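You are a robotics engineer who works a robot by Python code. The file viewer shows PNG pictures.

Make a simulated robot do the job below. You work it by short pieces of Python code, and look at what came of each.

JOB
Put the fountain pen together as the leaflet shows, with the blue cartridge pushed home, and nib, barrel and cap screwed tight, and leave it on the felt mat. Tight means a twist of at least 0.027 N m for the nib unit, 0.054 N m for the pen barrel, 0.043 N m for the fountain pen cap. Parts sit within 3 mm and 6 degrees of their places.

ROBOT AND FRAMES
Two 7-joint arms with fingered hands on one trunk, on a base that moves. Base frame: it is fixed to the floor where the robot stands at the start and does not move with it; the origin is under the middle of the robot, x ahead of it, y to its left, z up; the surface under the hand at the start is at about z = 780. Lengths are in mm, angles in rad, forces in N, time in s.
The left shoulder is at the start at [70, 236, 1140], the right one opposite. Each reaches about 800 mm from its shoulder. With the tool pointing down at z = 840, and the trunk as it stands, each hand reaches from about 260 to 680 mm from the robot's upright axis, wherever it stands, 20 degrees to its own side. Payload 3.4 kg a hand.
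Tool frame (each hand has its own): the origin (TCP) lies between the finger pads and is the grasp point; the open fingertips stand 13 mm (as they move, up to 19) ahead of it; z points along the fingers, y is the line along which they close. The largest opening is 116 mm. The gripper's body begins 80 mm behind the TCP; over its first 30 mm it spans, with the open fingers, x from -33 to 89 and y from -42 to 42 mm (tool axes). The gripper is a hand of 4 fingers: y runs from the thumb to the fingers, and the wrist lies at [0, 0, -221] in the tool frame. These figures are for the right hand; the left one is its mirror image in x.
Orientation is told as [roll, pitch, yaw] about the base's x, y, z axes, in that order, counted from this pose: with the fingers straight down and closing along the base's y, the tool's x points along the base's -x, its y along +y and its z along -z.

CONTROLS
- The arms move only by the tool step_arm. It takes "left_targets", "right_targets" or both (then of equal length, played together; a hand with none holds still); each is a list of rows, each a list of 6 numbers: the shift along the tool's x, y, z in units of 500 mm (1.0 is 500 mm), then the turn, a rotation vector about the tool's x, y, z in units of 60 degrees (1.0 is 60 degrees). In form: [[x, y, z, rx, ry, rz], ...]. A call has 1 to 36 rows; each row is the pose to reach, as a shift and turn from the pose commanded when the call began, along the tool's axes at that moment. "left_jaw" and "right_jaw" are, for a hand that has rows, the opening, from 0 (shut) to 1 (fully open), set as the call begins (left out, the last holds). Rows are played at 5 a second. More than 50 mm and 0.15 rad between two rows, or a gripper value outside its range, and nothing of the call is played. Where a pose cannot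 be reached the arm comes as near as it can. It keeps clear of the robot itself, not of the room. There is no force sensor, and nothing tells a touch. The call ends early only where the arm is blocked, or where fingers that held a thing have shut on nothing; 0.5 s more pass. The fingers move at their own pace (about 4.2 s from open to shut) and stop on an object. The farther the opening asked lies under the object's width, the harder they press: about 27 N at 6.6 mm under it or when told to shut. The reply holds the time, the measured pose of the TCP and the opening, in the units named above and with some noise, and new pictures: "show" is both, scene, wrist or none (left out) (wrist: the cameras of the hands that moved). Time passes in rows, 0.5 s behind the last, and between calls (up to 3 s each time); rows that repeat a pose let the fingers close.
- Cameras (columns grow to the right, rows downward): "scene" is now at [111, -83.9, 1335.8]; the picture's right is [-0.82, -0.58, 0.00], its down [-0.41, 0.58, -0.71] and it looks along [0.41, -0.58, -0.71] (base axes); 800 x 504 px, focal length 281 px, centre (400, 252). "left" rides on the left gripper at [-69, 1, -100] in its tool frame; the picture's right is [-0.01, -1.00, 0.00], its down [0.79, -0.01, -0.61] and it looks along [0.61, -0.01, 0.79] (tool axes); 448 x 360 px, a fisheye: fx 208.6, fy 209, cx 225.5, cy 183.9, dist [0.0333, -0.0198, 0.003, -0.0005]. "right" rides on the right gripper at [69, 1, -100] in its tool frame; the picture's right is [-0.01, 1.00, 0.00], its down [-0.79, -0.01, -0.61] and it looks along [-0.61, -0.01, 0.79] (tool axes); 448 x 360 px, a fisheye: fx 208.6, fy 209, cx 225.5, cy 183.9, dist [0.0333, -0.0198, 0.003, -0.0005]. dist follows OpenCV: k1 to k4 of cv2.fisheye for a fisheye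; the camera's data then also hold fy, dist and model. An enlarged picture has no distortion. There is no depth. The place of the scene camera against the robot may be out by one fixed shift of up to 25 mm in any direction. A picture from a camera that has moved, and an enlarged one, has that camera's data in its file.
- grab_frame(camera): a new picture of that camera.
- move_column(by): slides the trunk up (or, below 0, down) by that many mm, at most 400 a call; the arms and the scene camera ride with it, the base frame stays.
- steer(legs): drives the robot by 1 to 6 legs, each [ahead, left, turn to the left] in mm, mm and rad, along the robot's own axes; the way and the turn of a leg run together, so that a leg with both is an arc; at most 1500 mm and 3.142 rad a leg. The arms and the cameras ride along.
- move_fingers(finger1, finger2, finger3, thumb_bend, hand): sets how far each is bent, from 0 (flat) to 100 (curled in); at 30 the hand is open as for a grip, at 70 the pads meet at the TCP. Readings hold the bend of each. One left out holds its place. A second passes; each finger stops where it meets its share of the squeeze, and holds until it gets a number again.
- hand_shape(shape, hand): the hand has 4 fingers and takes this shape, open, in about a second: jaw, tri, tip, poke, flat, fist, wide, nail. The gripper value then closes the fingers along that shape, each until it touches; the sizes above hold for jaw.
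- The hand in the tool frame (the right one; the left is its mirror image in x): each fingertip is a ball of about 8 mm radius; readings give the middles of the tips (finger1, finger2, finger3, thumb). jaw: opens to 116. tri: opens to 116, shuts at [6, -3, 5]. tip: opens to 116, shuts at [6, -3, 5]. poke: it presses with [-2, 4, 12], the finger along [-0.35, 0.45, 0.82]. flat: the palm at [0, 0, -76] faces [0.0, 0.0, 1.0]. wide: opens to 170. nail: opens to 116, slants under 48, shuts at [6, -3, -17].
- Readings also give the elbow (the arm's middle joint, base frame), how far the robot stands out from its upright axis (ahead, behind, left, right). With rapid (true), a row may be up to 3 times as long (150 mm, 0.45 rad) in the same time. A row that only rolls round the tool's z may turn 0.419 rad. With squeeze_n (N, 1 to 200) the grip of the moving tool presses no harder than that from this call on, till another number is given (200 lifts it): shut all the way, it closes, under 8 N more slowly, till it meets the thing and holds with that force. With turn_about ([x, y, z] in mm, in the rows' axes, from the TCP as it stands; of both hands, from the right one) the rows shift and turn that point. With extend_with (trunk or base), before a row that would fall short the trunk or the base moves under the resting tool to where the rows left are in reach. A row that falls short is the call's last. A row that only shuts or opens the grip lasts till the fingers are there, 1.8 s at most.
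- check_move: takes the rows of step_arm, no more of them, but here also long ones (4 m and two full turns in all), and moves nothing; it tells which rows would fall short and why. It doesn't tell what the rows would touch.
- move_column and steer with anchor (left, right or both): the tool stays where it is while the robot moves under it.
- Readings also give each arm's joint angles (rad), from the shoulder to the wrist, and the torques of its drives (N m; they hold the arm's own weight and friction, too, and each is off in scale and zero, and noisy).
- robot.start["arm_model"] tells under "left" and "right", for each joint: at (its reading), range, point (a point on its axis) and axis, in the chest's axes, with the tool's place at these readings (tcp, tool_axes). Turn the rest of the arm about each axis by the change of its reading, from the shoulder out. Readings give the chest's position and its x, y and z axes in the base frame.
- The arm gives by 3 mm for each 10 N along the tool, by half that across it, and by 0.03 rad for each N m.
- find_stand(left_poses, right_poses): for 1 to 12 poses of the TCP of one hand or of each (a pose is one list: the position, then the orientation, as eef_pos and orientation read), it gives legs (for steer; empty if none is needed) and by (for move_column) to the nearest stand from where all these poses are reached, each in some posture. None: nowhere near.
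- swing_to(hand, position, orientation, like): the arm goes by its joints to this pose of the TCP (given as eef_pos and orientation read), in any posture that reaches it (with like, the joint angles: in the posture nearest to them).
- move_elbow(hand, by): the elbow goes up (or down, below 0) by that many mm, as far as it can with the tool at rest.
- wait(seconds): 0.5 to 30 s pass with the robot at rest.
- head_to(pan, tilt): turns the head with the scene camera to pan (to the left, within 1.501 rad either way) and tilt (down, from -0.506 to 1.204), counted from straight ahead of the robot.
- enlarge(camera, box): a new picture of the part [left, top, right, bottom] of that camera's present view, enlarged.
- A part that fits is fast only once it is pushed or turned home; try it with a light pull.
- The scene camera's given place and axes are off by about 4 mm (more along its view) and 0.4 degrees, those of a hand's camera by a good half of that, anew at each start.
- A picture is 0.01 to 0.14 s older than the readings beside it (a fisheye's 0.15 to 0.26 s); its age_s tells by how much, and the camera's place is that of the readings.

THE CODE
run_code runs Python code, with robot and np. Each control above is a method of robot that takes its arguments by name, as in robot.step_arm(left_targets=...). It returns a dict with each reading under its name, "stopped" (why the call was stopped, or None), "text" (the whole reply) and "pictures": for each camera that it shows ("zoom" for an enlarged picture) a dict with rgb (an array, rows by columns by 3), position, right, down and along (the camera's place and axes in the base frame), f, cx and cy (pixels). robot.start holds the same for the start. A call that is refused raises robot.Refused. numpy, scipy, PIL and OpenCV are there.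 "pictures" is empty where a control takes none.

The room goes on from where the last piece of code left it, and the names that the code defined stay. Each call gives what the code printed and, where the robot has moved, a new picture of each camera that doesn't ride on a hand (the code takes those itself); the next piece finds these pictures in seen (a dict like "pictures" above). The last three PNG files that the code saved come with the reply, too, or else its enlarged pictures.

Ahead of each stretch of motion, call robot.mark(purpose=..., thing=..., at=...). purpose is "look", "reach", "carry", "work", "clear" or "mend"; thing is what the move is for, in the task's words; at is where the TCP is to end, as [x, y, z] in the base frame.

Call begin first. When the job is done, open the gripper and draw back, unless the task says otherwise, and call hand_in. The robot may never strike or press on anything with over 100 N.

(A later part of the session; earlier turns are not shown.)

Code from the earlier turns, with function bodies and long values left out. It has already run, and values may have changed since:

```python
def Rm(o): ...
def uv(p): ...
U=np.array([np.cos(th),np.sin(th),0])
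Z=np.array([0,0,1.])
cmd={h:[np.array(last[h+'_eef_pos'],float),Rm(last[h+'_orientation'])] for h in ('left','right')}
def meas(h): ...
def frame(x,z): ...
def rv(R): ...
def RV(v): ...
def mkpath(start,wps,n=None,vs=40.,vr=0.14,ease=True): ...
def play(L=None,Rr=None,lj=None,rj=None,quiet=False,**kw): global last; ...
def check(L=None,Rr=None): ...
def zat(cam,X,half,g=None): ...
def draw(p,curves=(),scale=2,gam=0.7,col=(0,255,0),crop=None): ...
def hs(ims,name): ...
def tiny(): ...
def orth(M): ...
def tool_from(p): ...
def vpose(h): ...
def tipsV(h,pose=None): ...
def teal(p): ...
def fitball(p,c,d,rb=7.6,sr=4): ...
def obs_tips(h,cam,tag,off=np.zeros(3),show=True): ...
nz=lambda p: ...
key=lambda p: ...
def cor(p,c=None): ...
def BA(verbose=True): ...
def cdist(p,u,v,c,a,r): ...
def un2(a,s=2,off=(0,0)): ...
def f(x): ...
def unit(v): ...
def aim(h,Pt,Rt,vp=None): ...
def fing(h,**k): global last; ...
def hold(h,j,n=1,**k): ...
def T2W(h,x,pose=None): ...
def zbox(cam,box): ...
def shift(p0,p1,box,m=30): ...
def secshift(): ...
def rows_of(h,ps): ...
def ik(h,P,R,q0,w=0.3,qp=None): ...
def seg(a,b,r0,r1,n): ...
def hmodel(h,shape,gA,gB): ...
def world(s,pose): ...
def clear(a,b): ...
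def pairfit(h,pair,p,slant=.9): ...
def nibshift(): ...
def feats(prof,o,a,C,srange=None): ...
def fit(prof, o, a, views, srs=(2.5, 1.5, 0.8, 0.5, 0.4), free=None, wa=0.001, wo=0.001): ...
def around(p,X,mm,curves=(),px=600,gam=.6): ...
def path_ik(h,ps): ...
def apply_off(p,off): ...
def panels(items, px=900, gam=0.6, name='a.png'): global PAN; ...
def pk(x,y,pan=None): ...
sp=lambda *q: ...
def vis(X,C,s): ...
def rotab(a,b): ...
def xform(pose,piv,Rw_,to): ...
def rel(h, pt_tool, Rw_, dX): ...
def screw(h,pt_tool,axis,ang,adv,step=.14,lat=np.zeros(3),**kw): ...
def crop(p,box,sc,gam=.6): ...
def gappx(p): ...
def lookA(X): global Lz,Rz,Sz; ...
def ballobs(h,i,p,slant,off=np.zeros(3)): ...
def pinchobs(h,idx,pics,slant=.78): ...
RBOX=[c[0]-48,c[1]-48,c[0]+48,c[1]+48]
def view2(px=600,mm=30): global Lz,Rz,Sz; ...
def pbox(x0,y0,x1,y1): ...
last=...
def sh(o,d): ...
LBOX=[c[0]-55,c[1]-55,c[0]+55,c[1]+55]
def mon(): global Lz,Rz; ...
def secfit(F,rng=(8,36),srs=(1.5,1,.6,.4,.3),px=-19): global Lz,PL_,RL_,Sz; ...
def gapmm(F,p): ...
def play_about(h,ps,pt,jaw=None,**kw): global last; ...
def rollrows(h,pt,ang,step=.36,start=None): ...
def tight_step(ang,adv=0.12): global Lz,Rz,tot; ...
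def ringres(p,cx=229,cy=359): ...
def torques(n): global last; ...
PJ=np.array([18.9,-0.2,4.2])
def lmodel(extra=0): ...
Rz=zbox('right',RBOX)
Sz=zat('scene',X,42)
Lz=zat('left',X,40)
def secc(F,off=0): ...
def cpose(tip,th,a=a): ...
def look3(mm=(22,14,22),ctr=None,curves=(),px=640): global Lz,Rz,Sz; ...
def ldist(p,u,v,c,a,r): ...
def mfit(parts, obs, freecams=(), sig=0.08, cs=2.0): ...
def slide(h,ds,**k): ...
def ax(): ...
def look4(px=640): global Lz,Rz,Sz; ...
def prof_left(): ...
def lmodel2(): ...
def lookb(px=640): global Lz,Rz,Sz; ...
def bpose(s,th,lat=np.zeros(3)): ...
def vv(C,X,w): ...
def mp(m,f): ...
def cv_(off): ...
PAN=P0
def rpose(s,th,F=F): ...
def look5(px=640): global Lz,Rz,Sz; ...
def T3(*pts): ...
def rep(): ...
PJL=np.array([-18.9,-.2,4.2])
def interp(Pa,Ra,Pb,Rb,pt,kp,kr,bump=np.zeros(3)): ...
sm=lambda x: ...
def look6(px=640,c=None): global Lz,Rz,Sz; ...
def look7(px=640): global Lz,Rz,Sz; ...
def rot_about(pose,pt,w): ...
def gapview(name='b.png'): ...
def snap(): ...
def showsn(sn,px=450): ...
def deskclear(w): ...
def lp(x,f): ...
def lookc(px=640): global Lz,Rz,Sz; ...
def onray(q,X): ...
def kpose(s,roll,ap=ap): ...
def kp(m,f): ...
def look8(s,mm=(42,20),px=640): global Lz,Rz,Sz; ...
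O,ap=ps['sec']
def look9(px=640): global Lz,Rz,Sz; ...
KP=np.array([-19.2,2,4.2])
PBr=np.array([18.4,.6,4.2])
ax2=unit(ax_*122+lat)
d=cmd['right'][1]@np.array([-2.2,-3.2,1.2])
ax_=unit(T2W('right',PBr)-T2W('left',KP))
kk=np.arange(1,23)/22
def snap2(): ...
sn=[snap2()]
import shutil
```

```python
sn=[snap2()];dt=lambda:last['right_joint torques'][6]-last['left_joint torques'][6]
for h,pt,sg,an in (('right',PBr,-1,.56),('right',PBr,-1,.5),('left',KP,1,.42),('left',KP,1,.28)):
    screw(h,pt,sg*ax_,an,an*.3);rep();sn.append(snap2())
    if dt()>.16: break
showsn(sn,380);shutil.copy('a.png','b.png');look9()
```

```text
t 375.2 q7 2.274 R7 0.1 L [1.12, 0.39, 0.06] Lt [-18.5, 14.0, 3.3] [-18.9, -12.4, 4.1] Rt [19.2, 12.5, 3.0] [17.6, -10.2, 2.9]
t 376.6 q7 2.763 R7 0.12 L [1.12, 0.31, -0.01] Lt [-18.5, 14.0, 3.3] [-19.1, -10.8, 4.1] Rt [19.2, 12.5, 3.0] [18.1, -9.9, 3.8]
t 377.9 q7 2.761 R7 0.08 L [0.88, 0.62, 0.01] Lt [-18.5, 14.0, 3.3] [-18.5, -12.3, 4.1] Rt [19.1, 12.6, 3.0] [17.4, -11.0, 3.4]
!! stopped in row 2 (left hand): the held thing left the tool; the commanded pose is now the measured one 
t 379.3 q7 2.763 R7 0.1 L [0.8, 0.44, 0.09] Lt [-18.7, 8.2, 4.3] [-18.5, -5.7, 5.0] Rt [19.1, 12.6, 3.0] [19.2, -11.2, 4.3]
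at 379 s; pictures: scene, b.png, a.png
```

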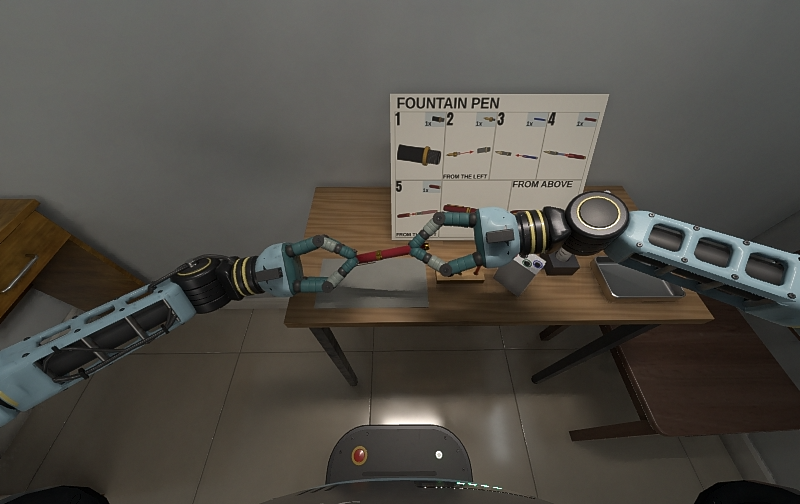

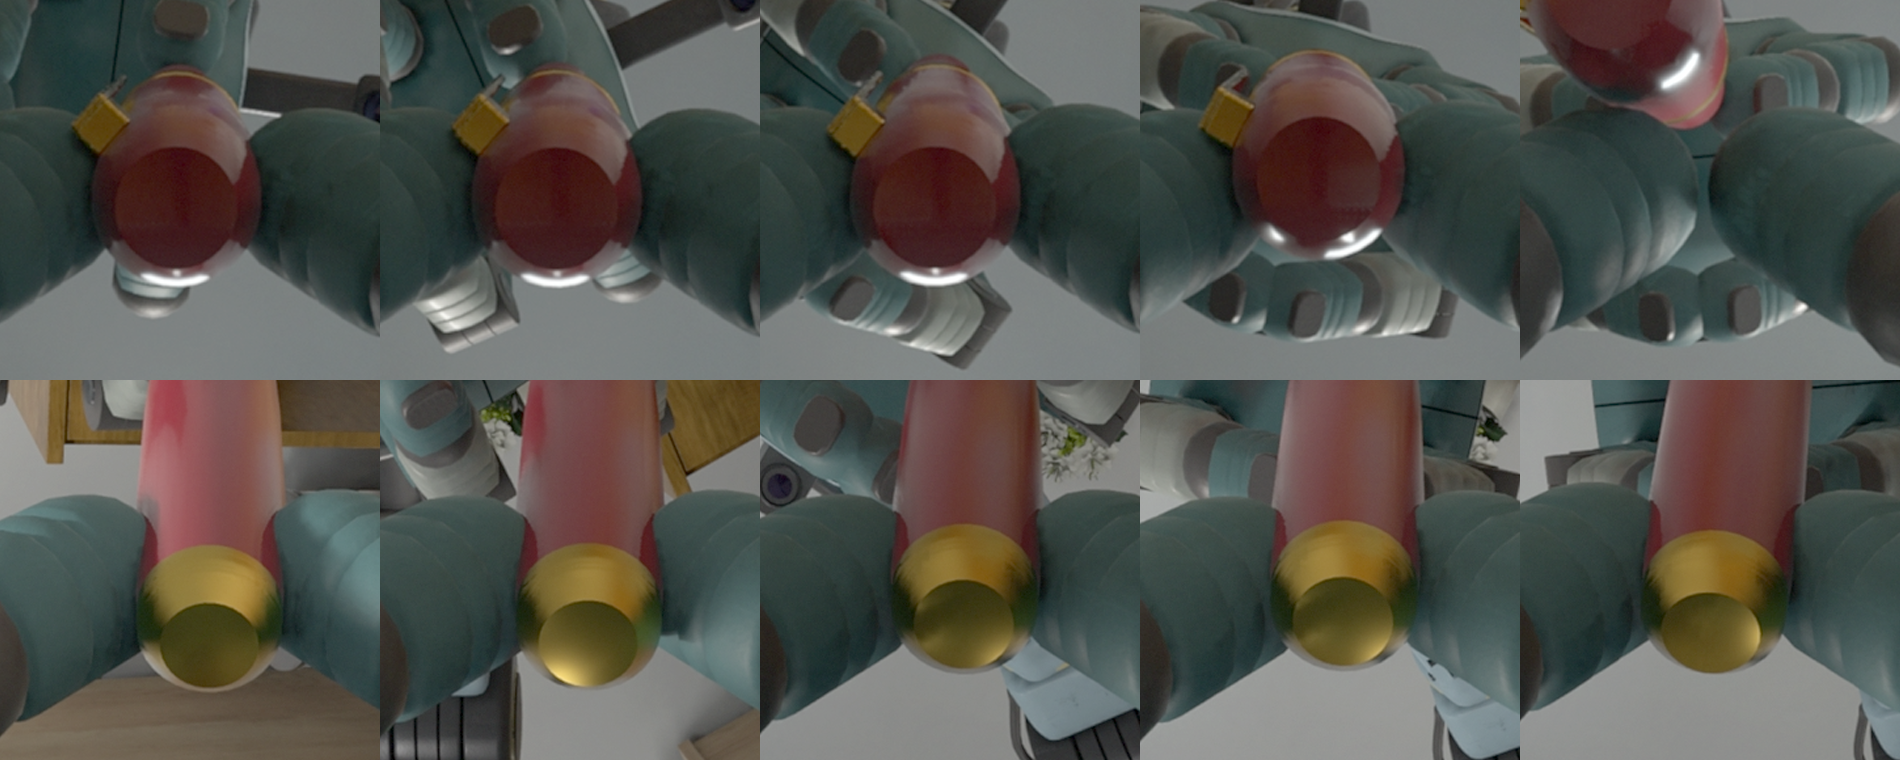

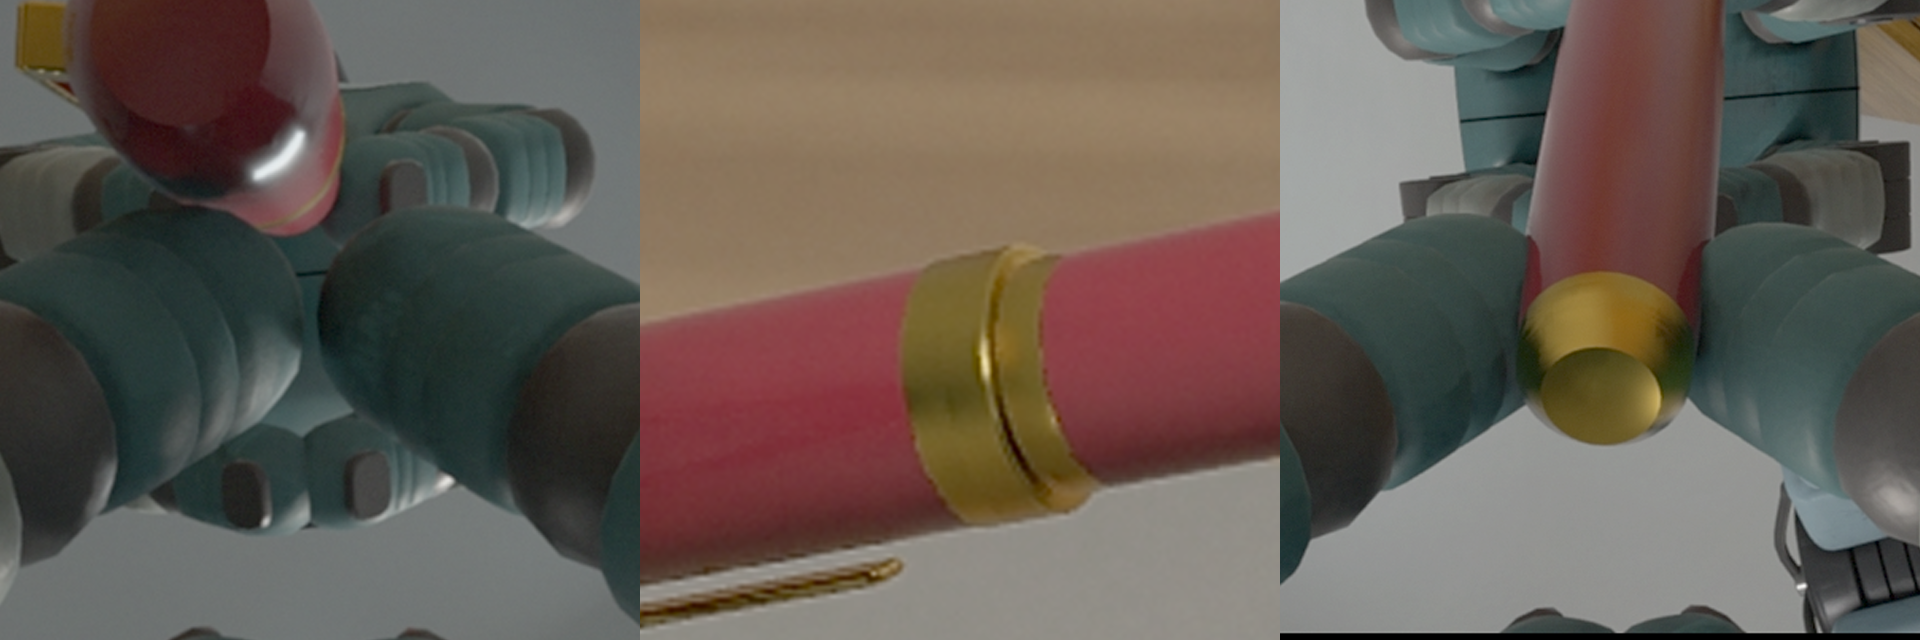

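```python
PL,RL=vpose('left');PR,RR=vpose('right');print(uv(cmd['left'][0]),uv(PL),uv(meas('left')[0]),rv(cmd['left'][1].T@meas('left')[1]),rv(RL.T@meas('left')[1]))
cmd['left']=[PL.copy(),meas('left')[1]]
c=O+25*ap-Z*10;S2=zat('scene',c,48);L2=zat('left',T2W('left',PJL+[-12,0,5]),50);R2=zat('right',c,42)
panels([(L2,T2W('left',PJL+[-12,0,5]),24),(S2,c,80),(R2,c,30)],px=660);
```

```text
[ 547.671 -307.037  936.688] [ 545.691 -306.524  937.262] [ 545.932 -307.476  936.4  ] [ 0.001 -0.006  0.001] [-0.002 -0.004  0.006]
at 379 s; pictures: a.png
```

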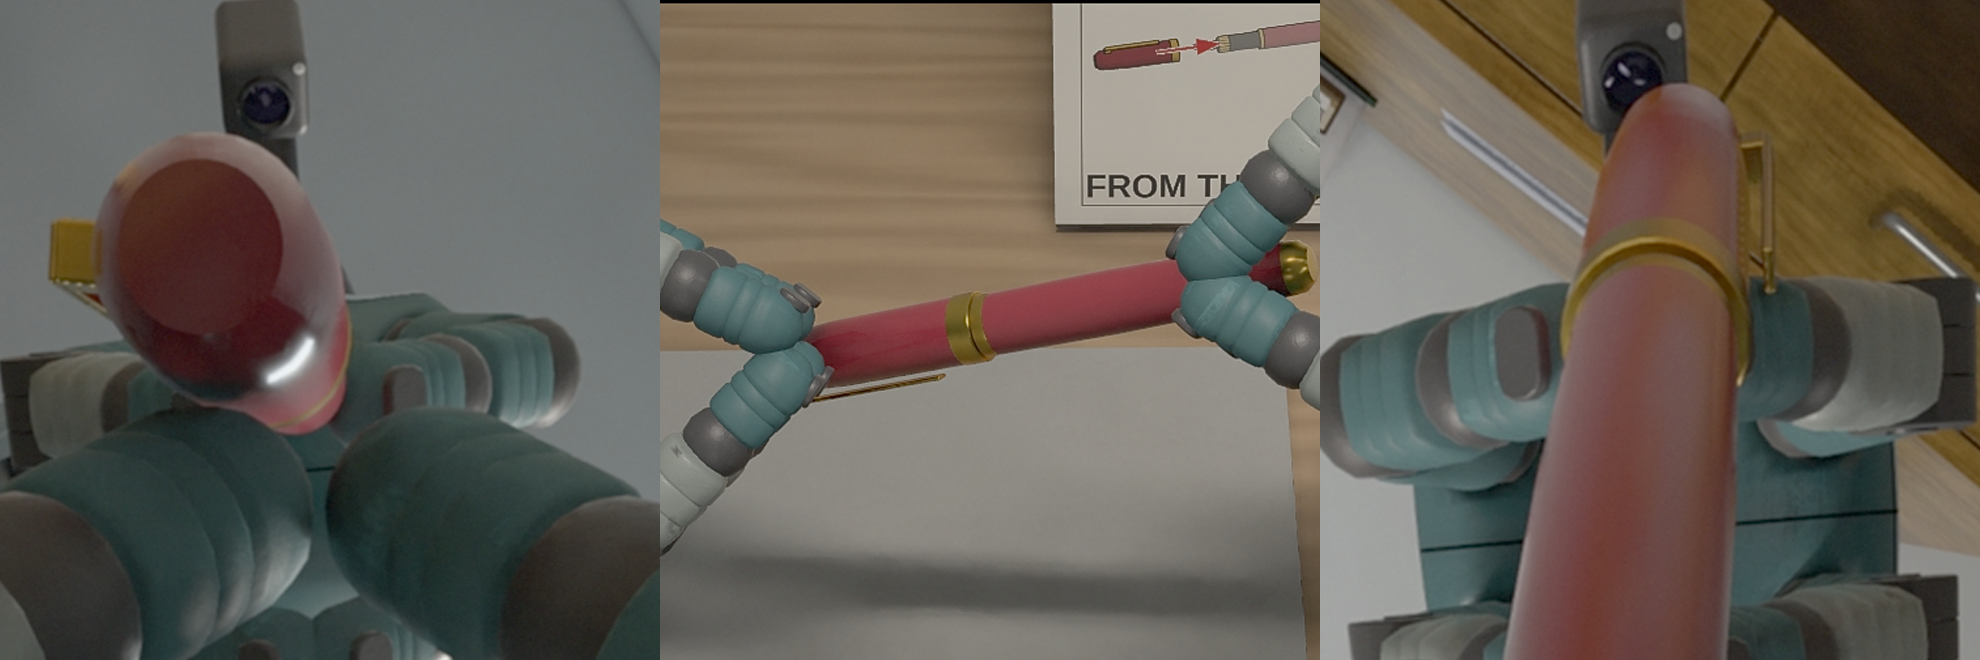

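```python
km_=T3((980,327),(1657,334),(270,343));rp=PR+RR@np.array([20.6,.6,4.2]);an=unit(rp-km_);print(uv(an),np.linalg.norm(rp-km_))
ce=onray(pk(200,246),km_-61*an);print(uv(ce),uv(km_-61*an),uv(unit(rp-ce)))
X=km_+11*an;upn=unit(Z-an*(Z@an));al=np.radians(42);Rg=frame(upn,an*np.cos(al)-upn*np.sin(al))
pw=np.array(seg(km_-55*an,km_-3*an,8,8.7,12)+seg(km_+3*an,km_+78*an,7.5,6.5,16));Rw_=world(hmodel('right','jaw',10,0),(PR,RR))
c0=PL+RL@PJL
def lp(x,f): R_=RL@RV(rv(RL.T@Rg)*f);return aim('left',x-R_@PJL,R_,vp=(PL,RL))
pl=mkpath(cmd['left'],[lp(km_-22*an+upn*24+(c0-km_+47*an-upn*((c0-km_)@upn))*.5,.5),lp(X+upn*18-3*an,.93),lp(X+upn*3,1)],vs=14,vr=.12);pl.append(pl[-1])
print(len(pl),[(clear(world(hmodel('left','jaw',g,g),l),pw)[0],clear(world(hmodel('left','jaw',g,g),l),Rw_)[0]) for l,g in zip(pl,np.minimum(30,5.5*np.arange(1,len(pl)+1)))])
check(pl,None);tiny()
```

```text
[ 560.368 -357.518  924.287] [0.72, 1.94, 1.75]
[-0.089 -0.904  0.418] 68.48695778685938
[ 564.243 -301.887  900.317] [ 565.826 -302.365  898.804] [-0.077 -0.91   0.407]
10 [(3.6, 83.6), (6.1, 76.4), (8.3, 68.7), (10.0, 60.6), (11.2, 50.2), (11.2, 38.0), (11.6, 27.4), (7.5, 23.4), (6.2, 23.0), (6.2, 23.0)]
every row is in reach
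left fingertips at the last pose, as now bent (base frame): [[366.0, -552.0, 931.0], [362.0, -563.0, 967.0], [374.0, -570.0, 967.0], [379.0, -559.0, 931.0]]
at 379 s; pictures: scene, t.png
```

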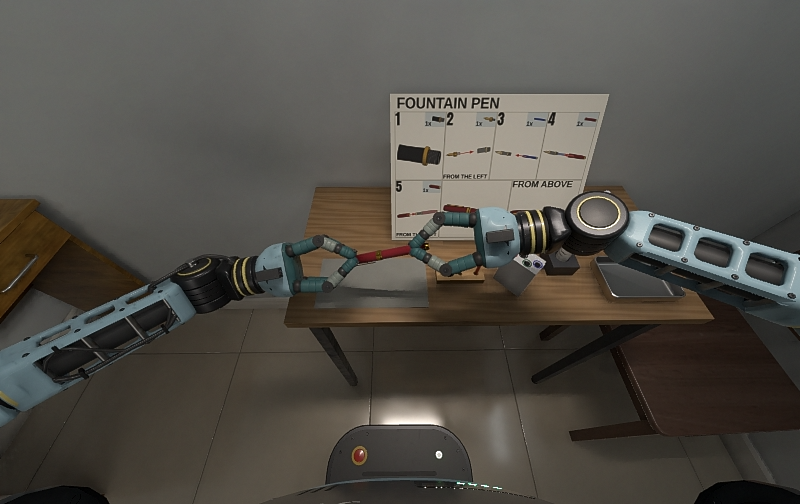

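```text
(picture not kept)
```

```python
robot.mark(purpose='reach',thing='fountain pen',at=list(map(float,pl[-1][0])))
play(pl,None,lj=30)
def lookd(px=640):
    global Sz,Rz,Lz
    c=T2W('left',PJL);Sz=zat('scene',c,42);Lz=zat('left',c,65);Rz=zat('right',c,45)
    panels([(Lz,c,32),(Sz,c,35),(Rz,c,32)],px=px)
lookd()
```

```text
left t 381.6 pos [ 559.64  -369.428  951.7  ] err [ 0.49  -1.626  0.798] [ 0.002 -0.001  0.004] gap 29.0 bend [60.0, 60.0, 60.0, 60.0] 
  tips [[-18.9, 23.7, 5.0], [18.9, 22.3, 4.6], [18.4, -22.3, 4.7], [-18.4, -23.0, 5.4]] 
  q [0.942, 0.986, -1.22, 1.927, -0.752, 0.798, 0.213] tau [10.91, 2.51, 6.17, 0.96, 0.79, -0.27, 0.11]
at 382 s; pictures: scene, a.png
```

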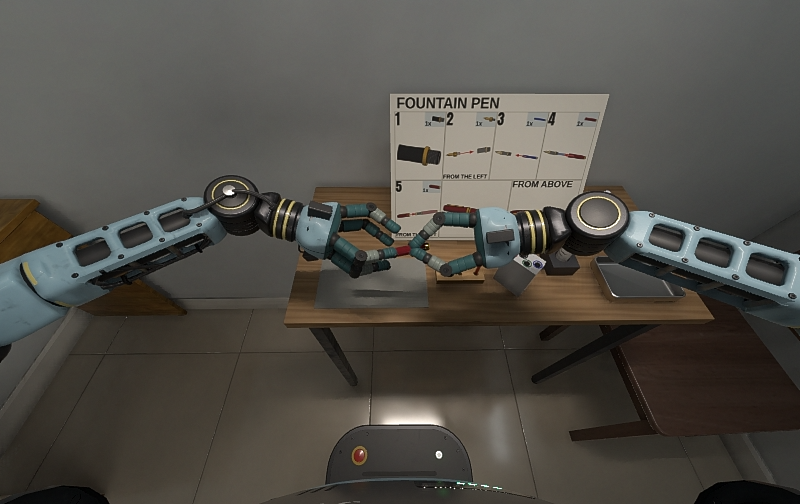

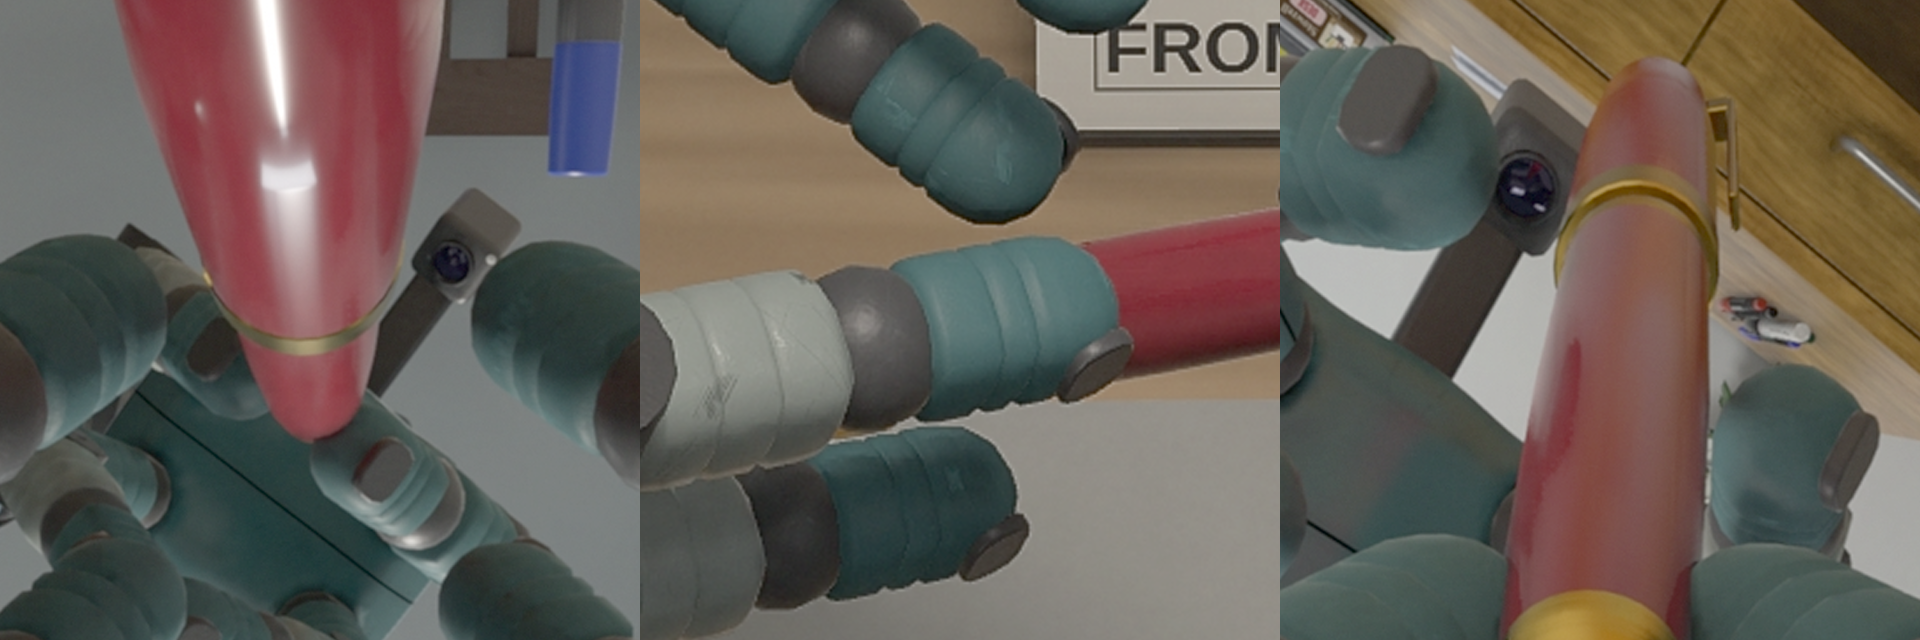

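```python
d=-upn*1.6+cmd['left'][1][:,1]*1.2
slide('left',[d,d],quiet=True);hold('left',0,squeeze_n=16);lookd()
```

```text
left t 384.6 pos [ 557.511 -369.786  948.5  ] err [-0.38  -1.441 -0.941] [0.001 0.    0.005] gap 7.7 bend [67.0, 71.0, 71.0, 66.0] 
  tips [[-19.0, 14.0, 3.4], [19.2, 5.5, 2.2], [18.8, -6.0, 3.1], [-19.2, -11.9, 4.2]] 
  q [0.939, 0.988, -1.222, 1.932, -0.754, 0.792, 0.211] tau [10.74, 3.23, 6.35, 0.3, 0.85, -0.22, 0.05]
at 385 s; pictures: scene, a.png
```

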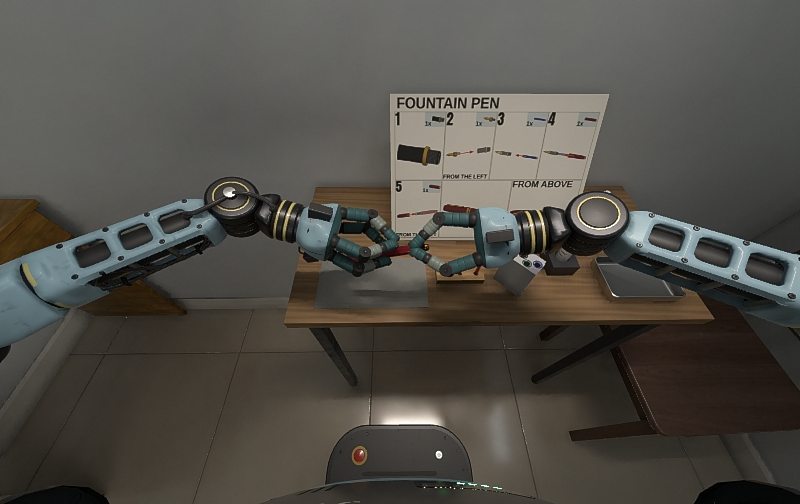

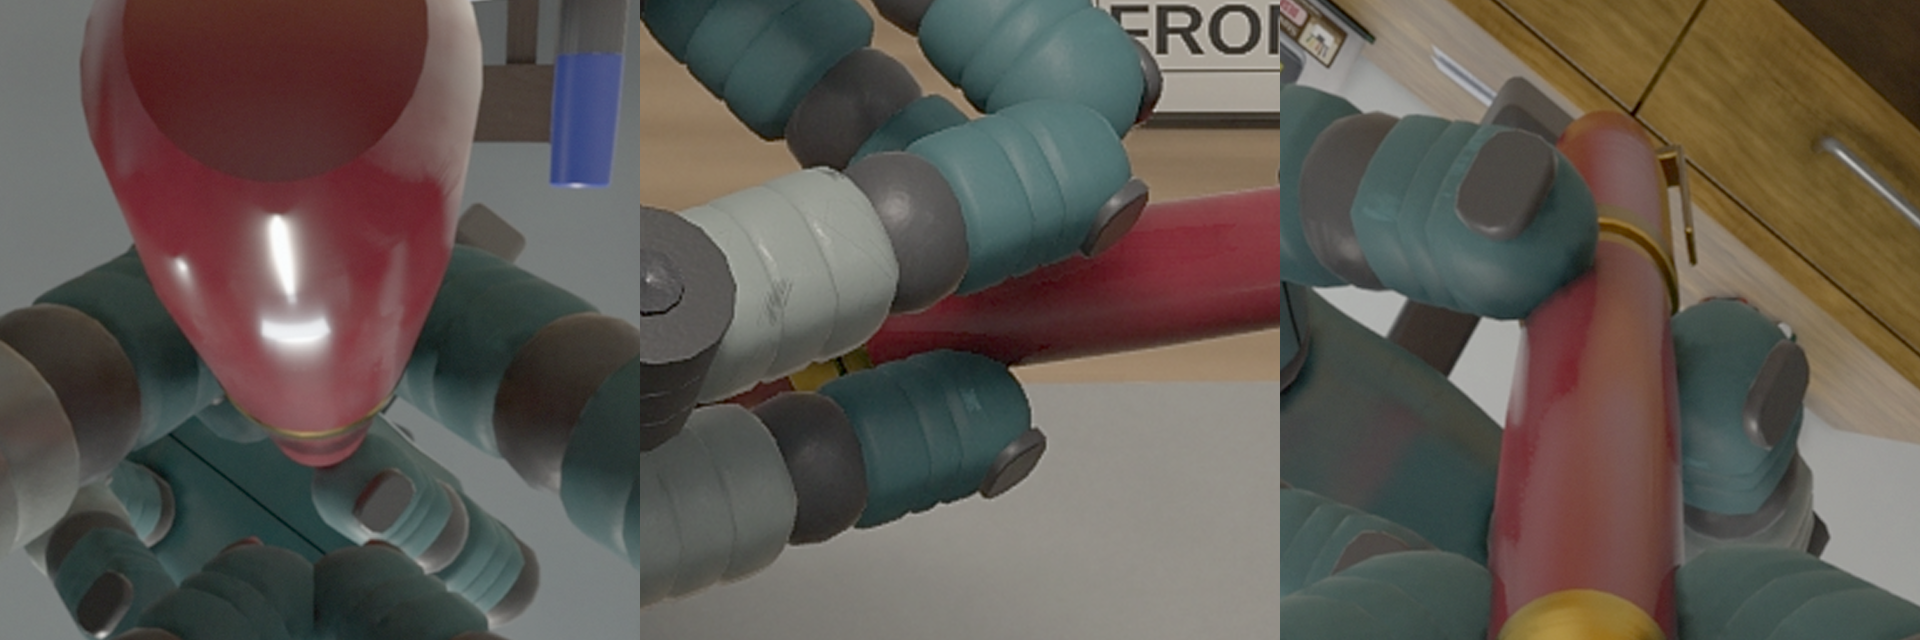

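```python
robot.mark(purpose='mend',thing='fountain pen',at=list(map(float,cmd['left'][0]+upn*2)))
slide('left',[upn*1,upn*2,upn*2,upn*2,upn*2],rj=22);lookd()
```

```text
left t 386.2 pos [ 557.883 -368.868  950.6  ] err [-0.09  -1.355 -0.658] [0.001 0.    0.005] gap 6.7 bend [67.0, 71.0, 72.0, 67.0] 
  tips [[-19.0, 14.0, 3.4], [18.6, 4.5, 2.9], [19.1, -4.5, 3.2], [-19.6, -11.3, 3.9]] 
  q [0.941, 0.991, -1.22, 1.936, -0.752, 0.792, 0.215] tau [10.57, 2.75, 6.44, 0.66, 0.89, -0.27, 0.09]
at 386 s; pictures: scene, a.png
```

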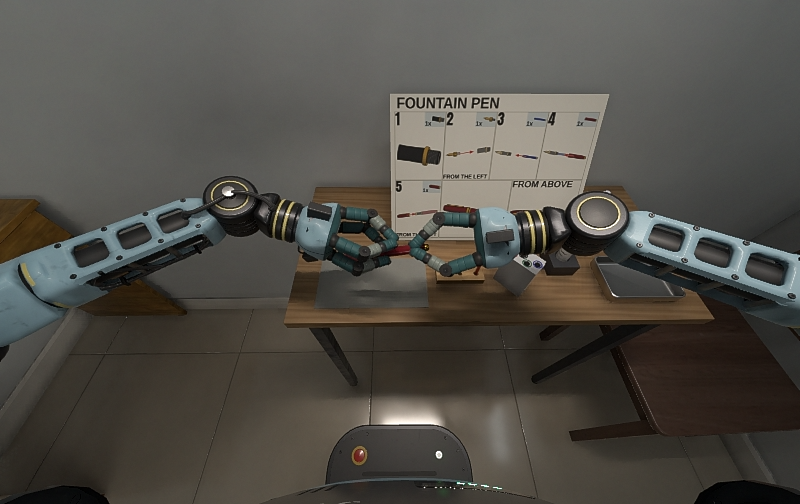

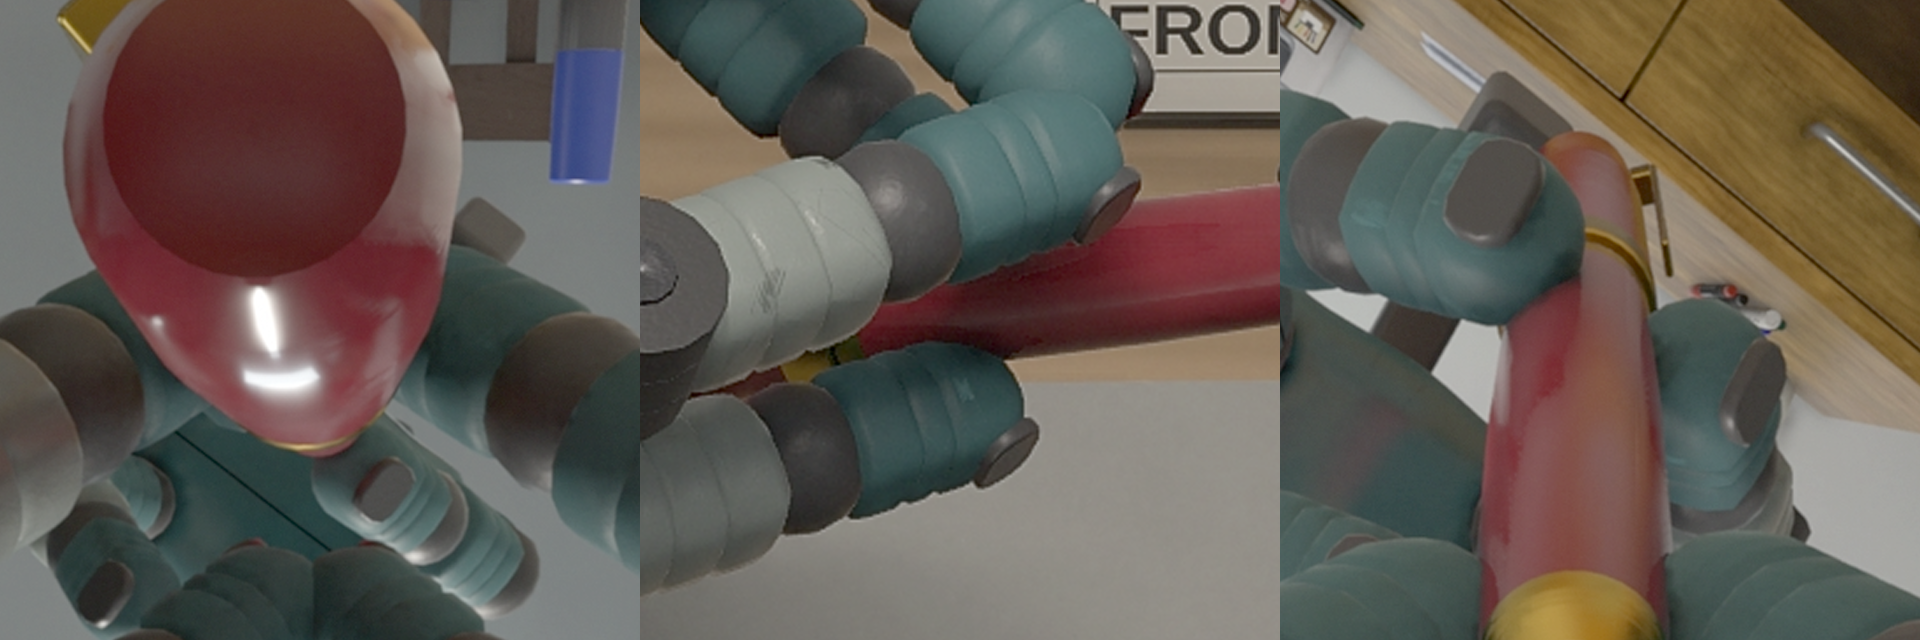

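```python
print(last['right_fingertips'])
hold('left',24,n=3);lookd()
```

```text
[[18.8, 12.9, 3.7], [-19.5, 6.4, 4.1], [-19.7, -4.0, 4.7], [17.6, -10.6, 4.3]]
left t 387.6 pos [ 557.989 -368.606  950.6  ] err [ 0.017 -1.093 -0.658] [0.003 0.    0.004] gap 22.7 bend [62.0, 62.0, 62.0, 63.0] 
  tips [[-19.0, 20.7, 5.2], [19.6, 19.1, 4.9], [19.7, -19.8, 3.9], [-18.1, -20.0, 5.3]] 
  q [0.941, 0.991, -1.22, 1.936, -0.752, 0.794, 0.215] tau [10.52, 2.72, 6.24, 0.73, 0.9, -0.18, 0.08]
at 388 s; pictures: scene, a.png
```

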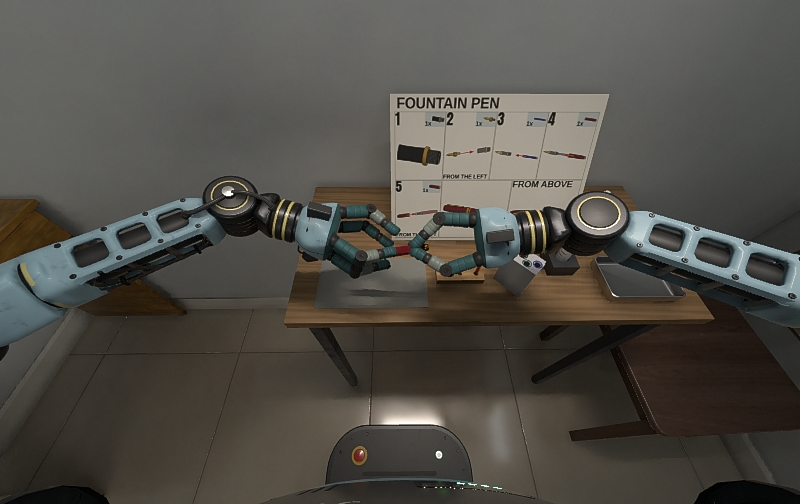

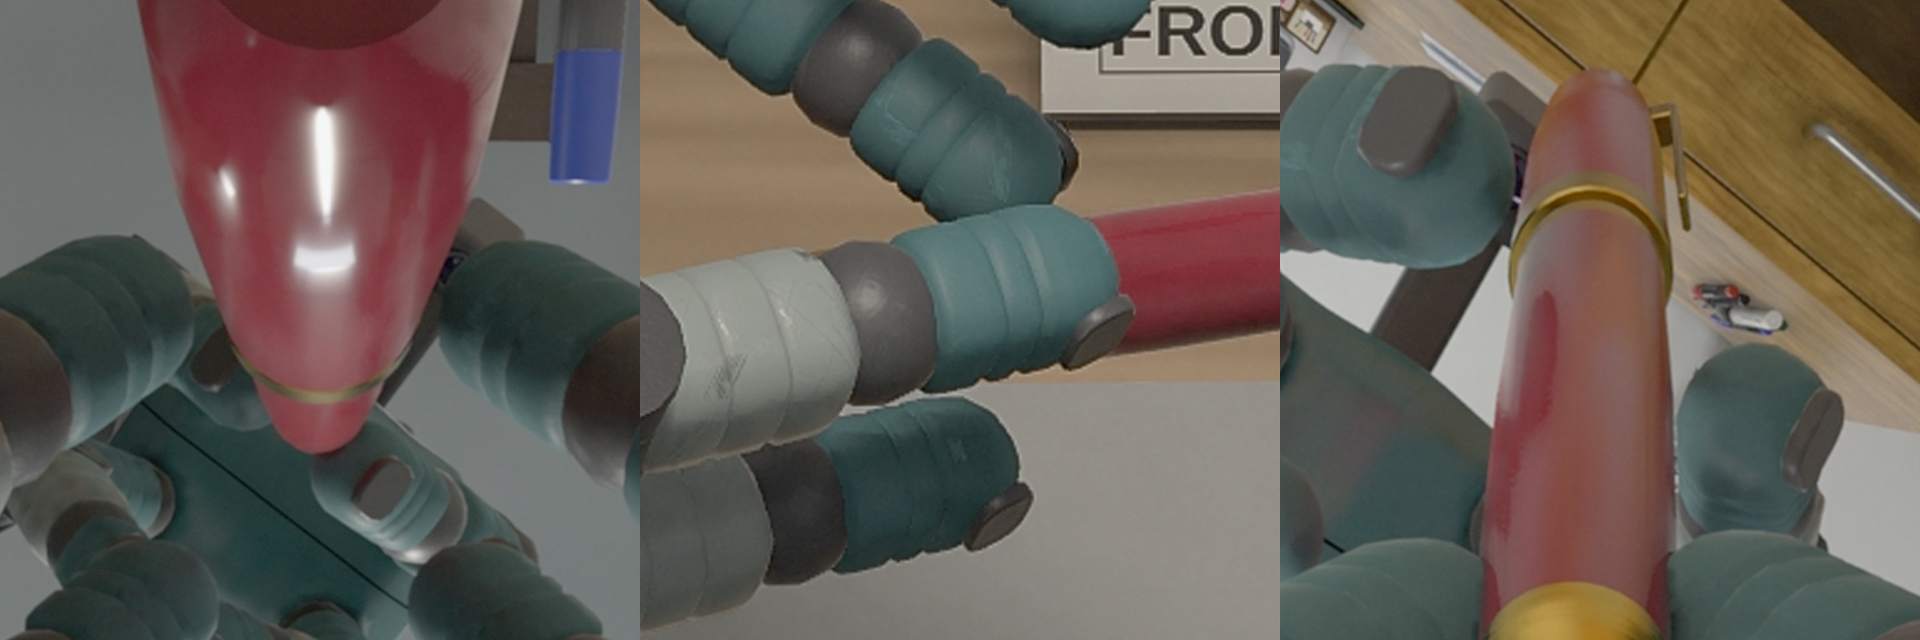

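```python
slide('left',[upn*2.5,upn*3.6,upn*3.6],quiet=True);lookd();La=Lz;ca_=T2W('left',PJL)
hold('left',0,squeeze_n=11);panels([(La,ca_,32)],px=640,name='b.png');lookd()
```

```text
left t 390.7 pos [ 559.853 -366.081  954.6  ] err [ 1.732 -0.064  0.071] [0.002 0.    0.004] gap 8.8 bend [66.0, 71.0, 71.0, 66.0] 
  tips [[-19.6, 14.2, 3.5], [19.8, 6.2, 3.9], [18.0, -5.8, 3.9], [-18.1, -12.0, 3.2]] 
  q [0.944, 0.998, -1.215, 1.939, -0.749, 0.798, 0.218] tau [10.67, 2.99, 6.13, 0.71, 0.91, -0.12, 0.09]
at 391 s; pictures: scene, b.png, a.png
```

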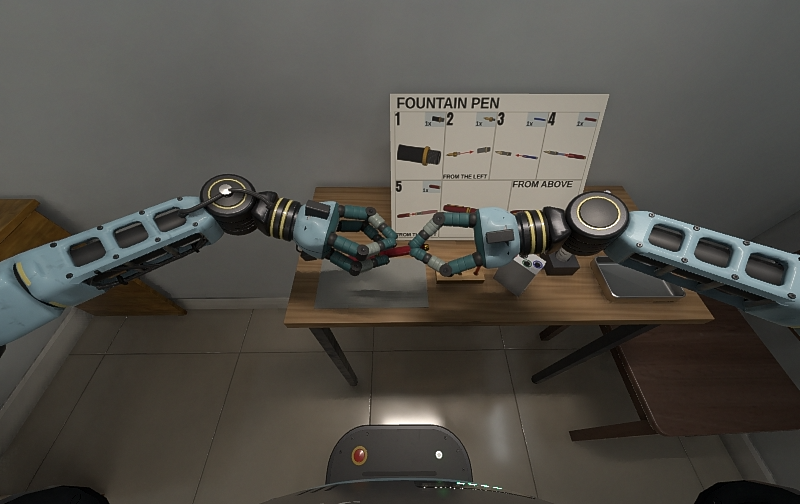

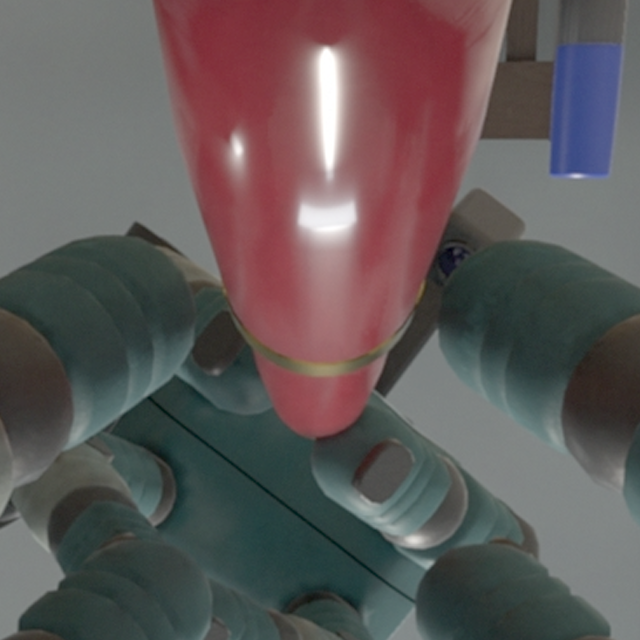

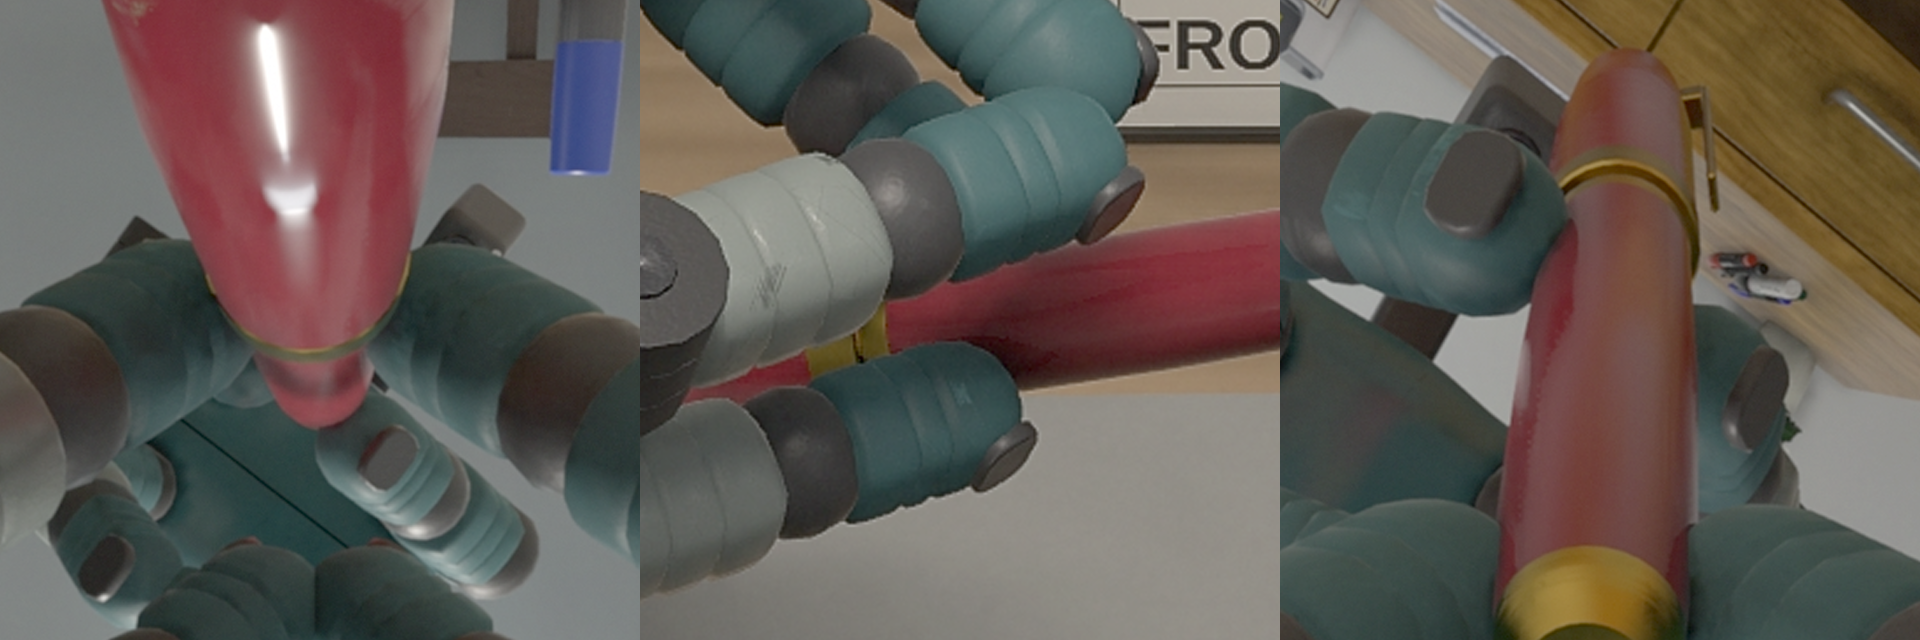

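```python
zr=cmd['right'][1][:,2].copy();dR=-zr*70+Z*25-U*20
robot.mark(purpose='clear',thing='fountain pen',at=list(map(float,cmd['right'][0]+dR)))
hold('right',34,quiet=True)
slide('right',[-zr*8,-zr*26,-zr*48+Z*9-U*7,dR*.93,dR],quiet=True);rep()
lookd()
PL,RL=vpose('left');c=PL+RL@PJL;S2=zat('scene',c,48);R2=zat('right',c+30*an,42)
PA=PAN;PB=panels([(S2,c,80),(R2,c+30*an,35)],px=800,name='b.png')
```

```text
t 393.8 q7 2.651 R7 0.01 L [0.92, -0.28, 0.1] Lt [-19.4, 12.4, 4.1] [-19.4, -11.7, 3.7] Rt [19.6, 24.1, 3.3] [18.9, -25.1, 3.7]
at 394 s; pictures: scene, a.png, b.png
```

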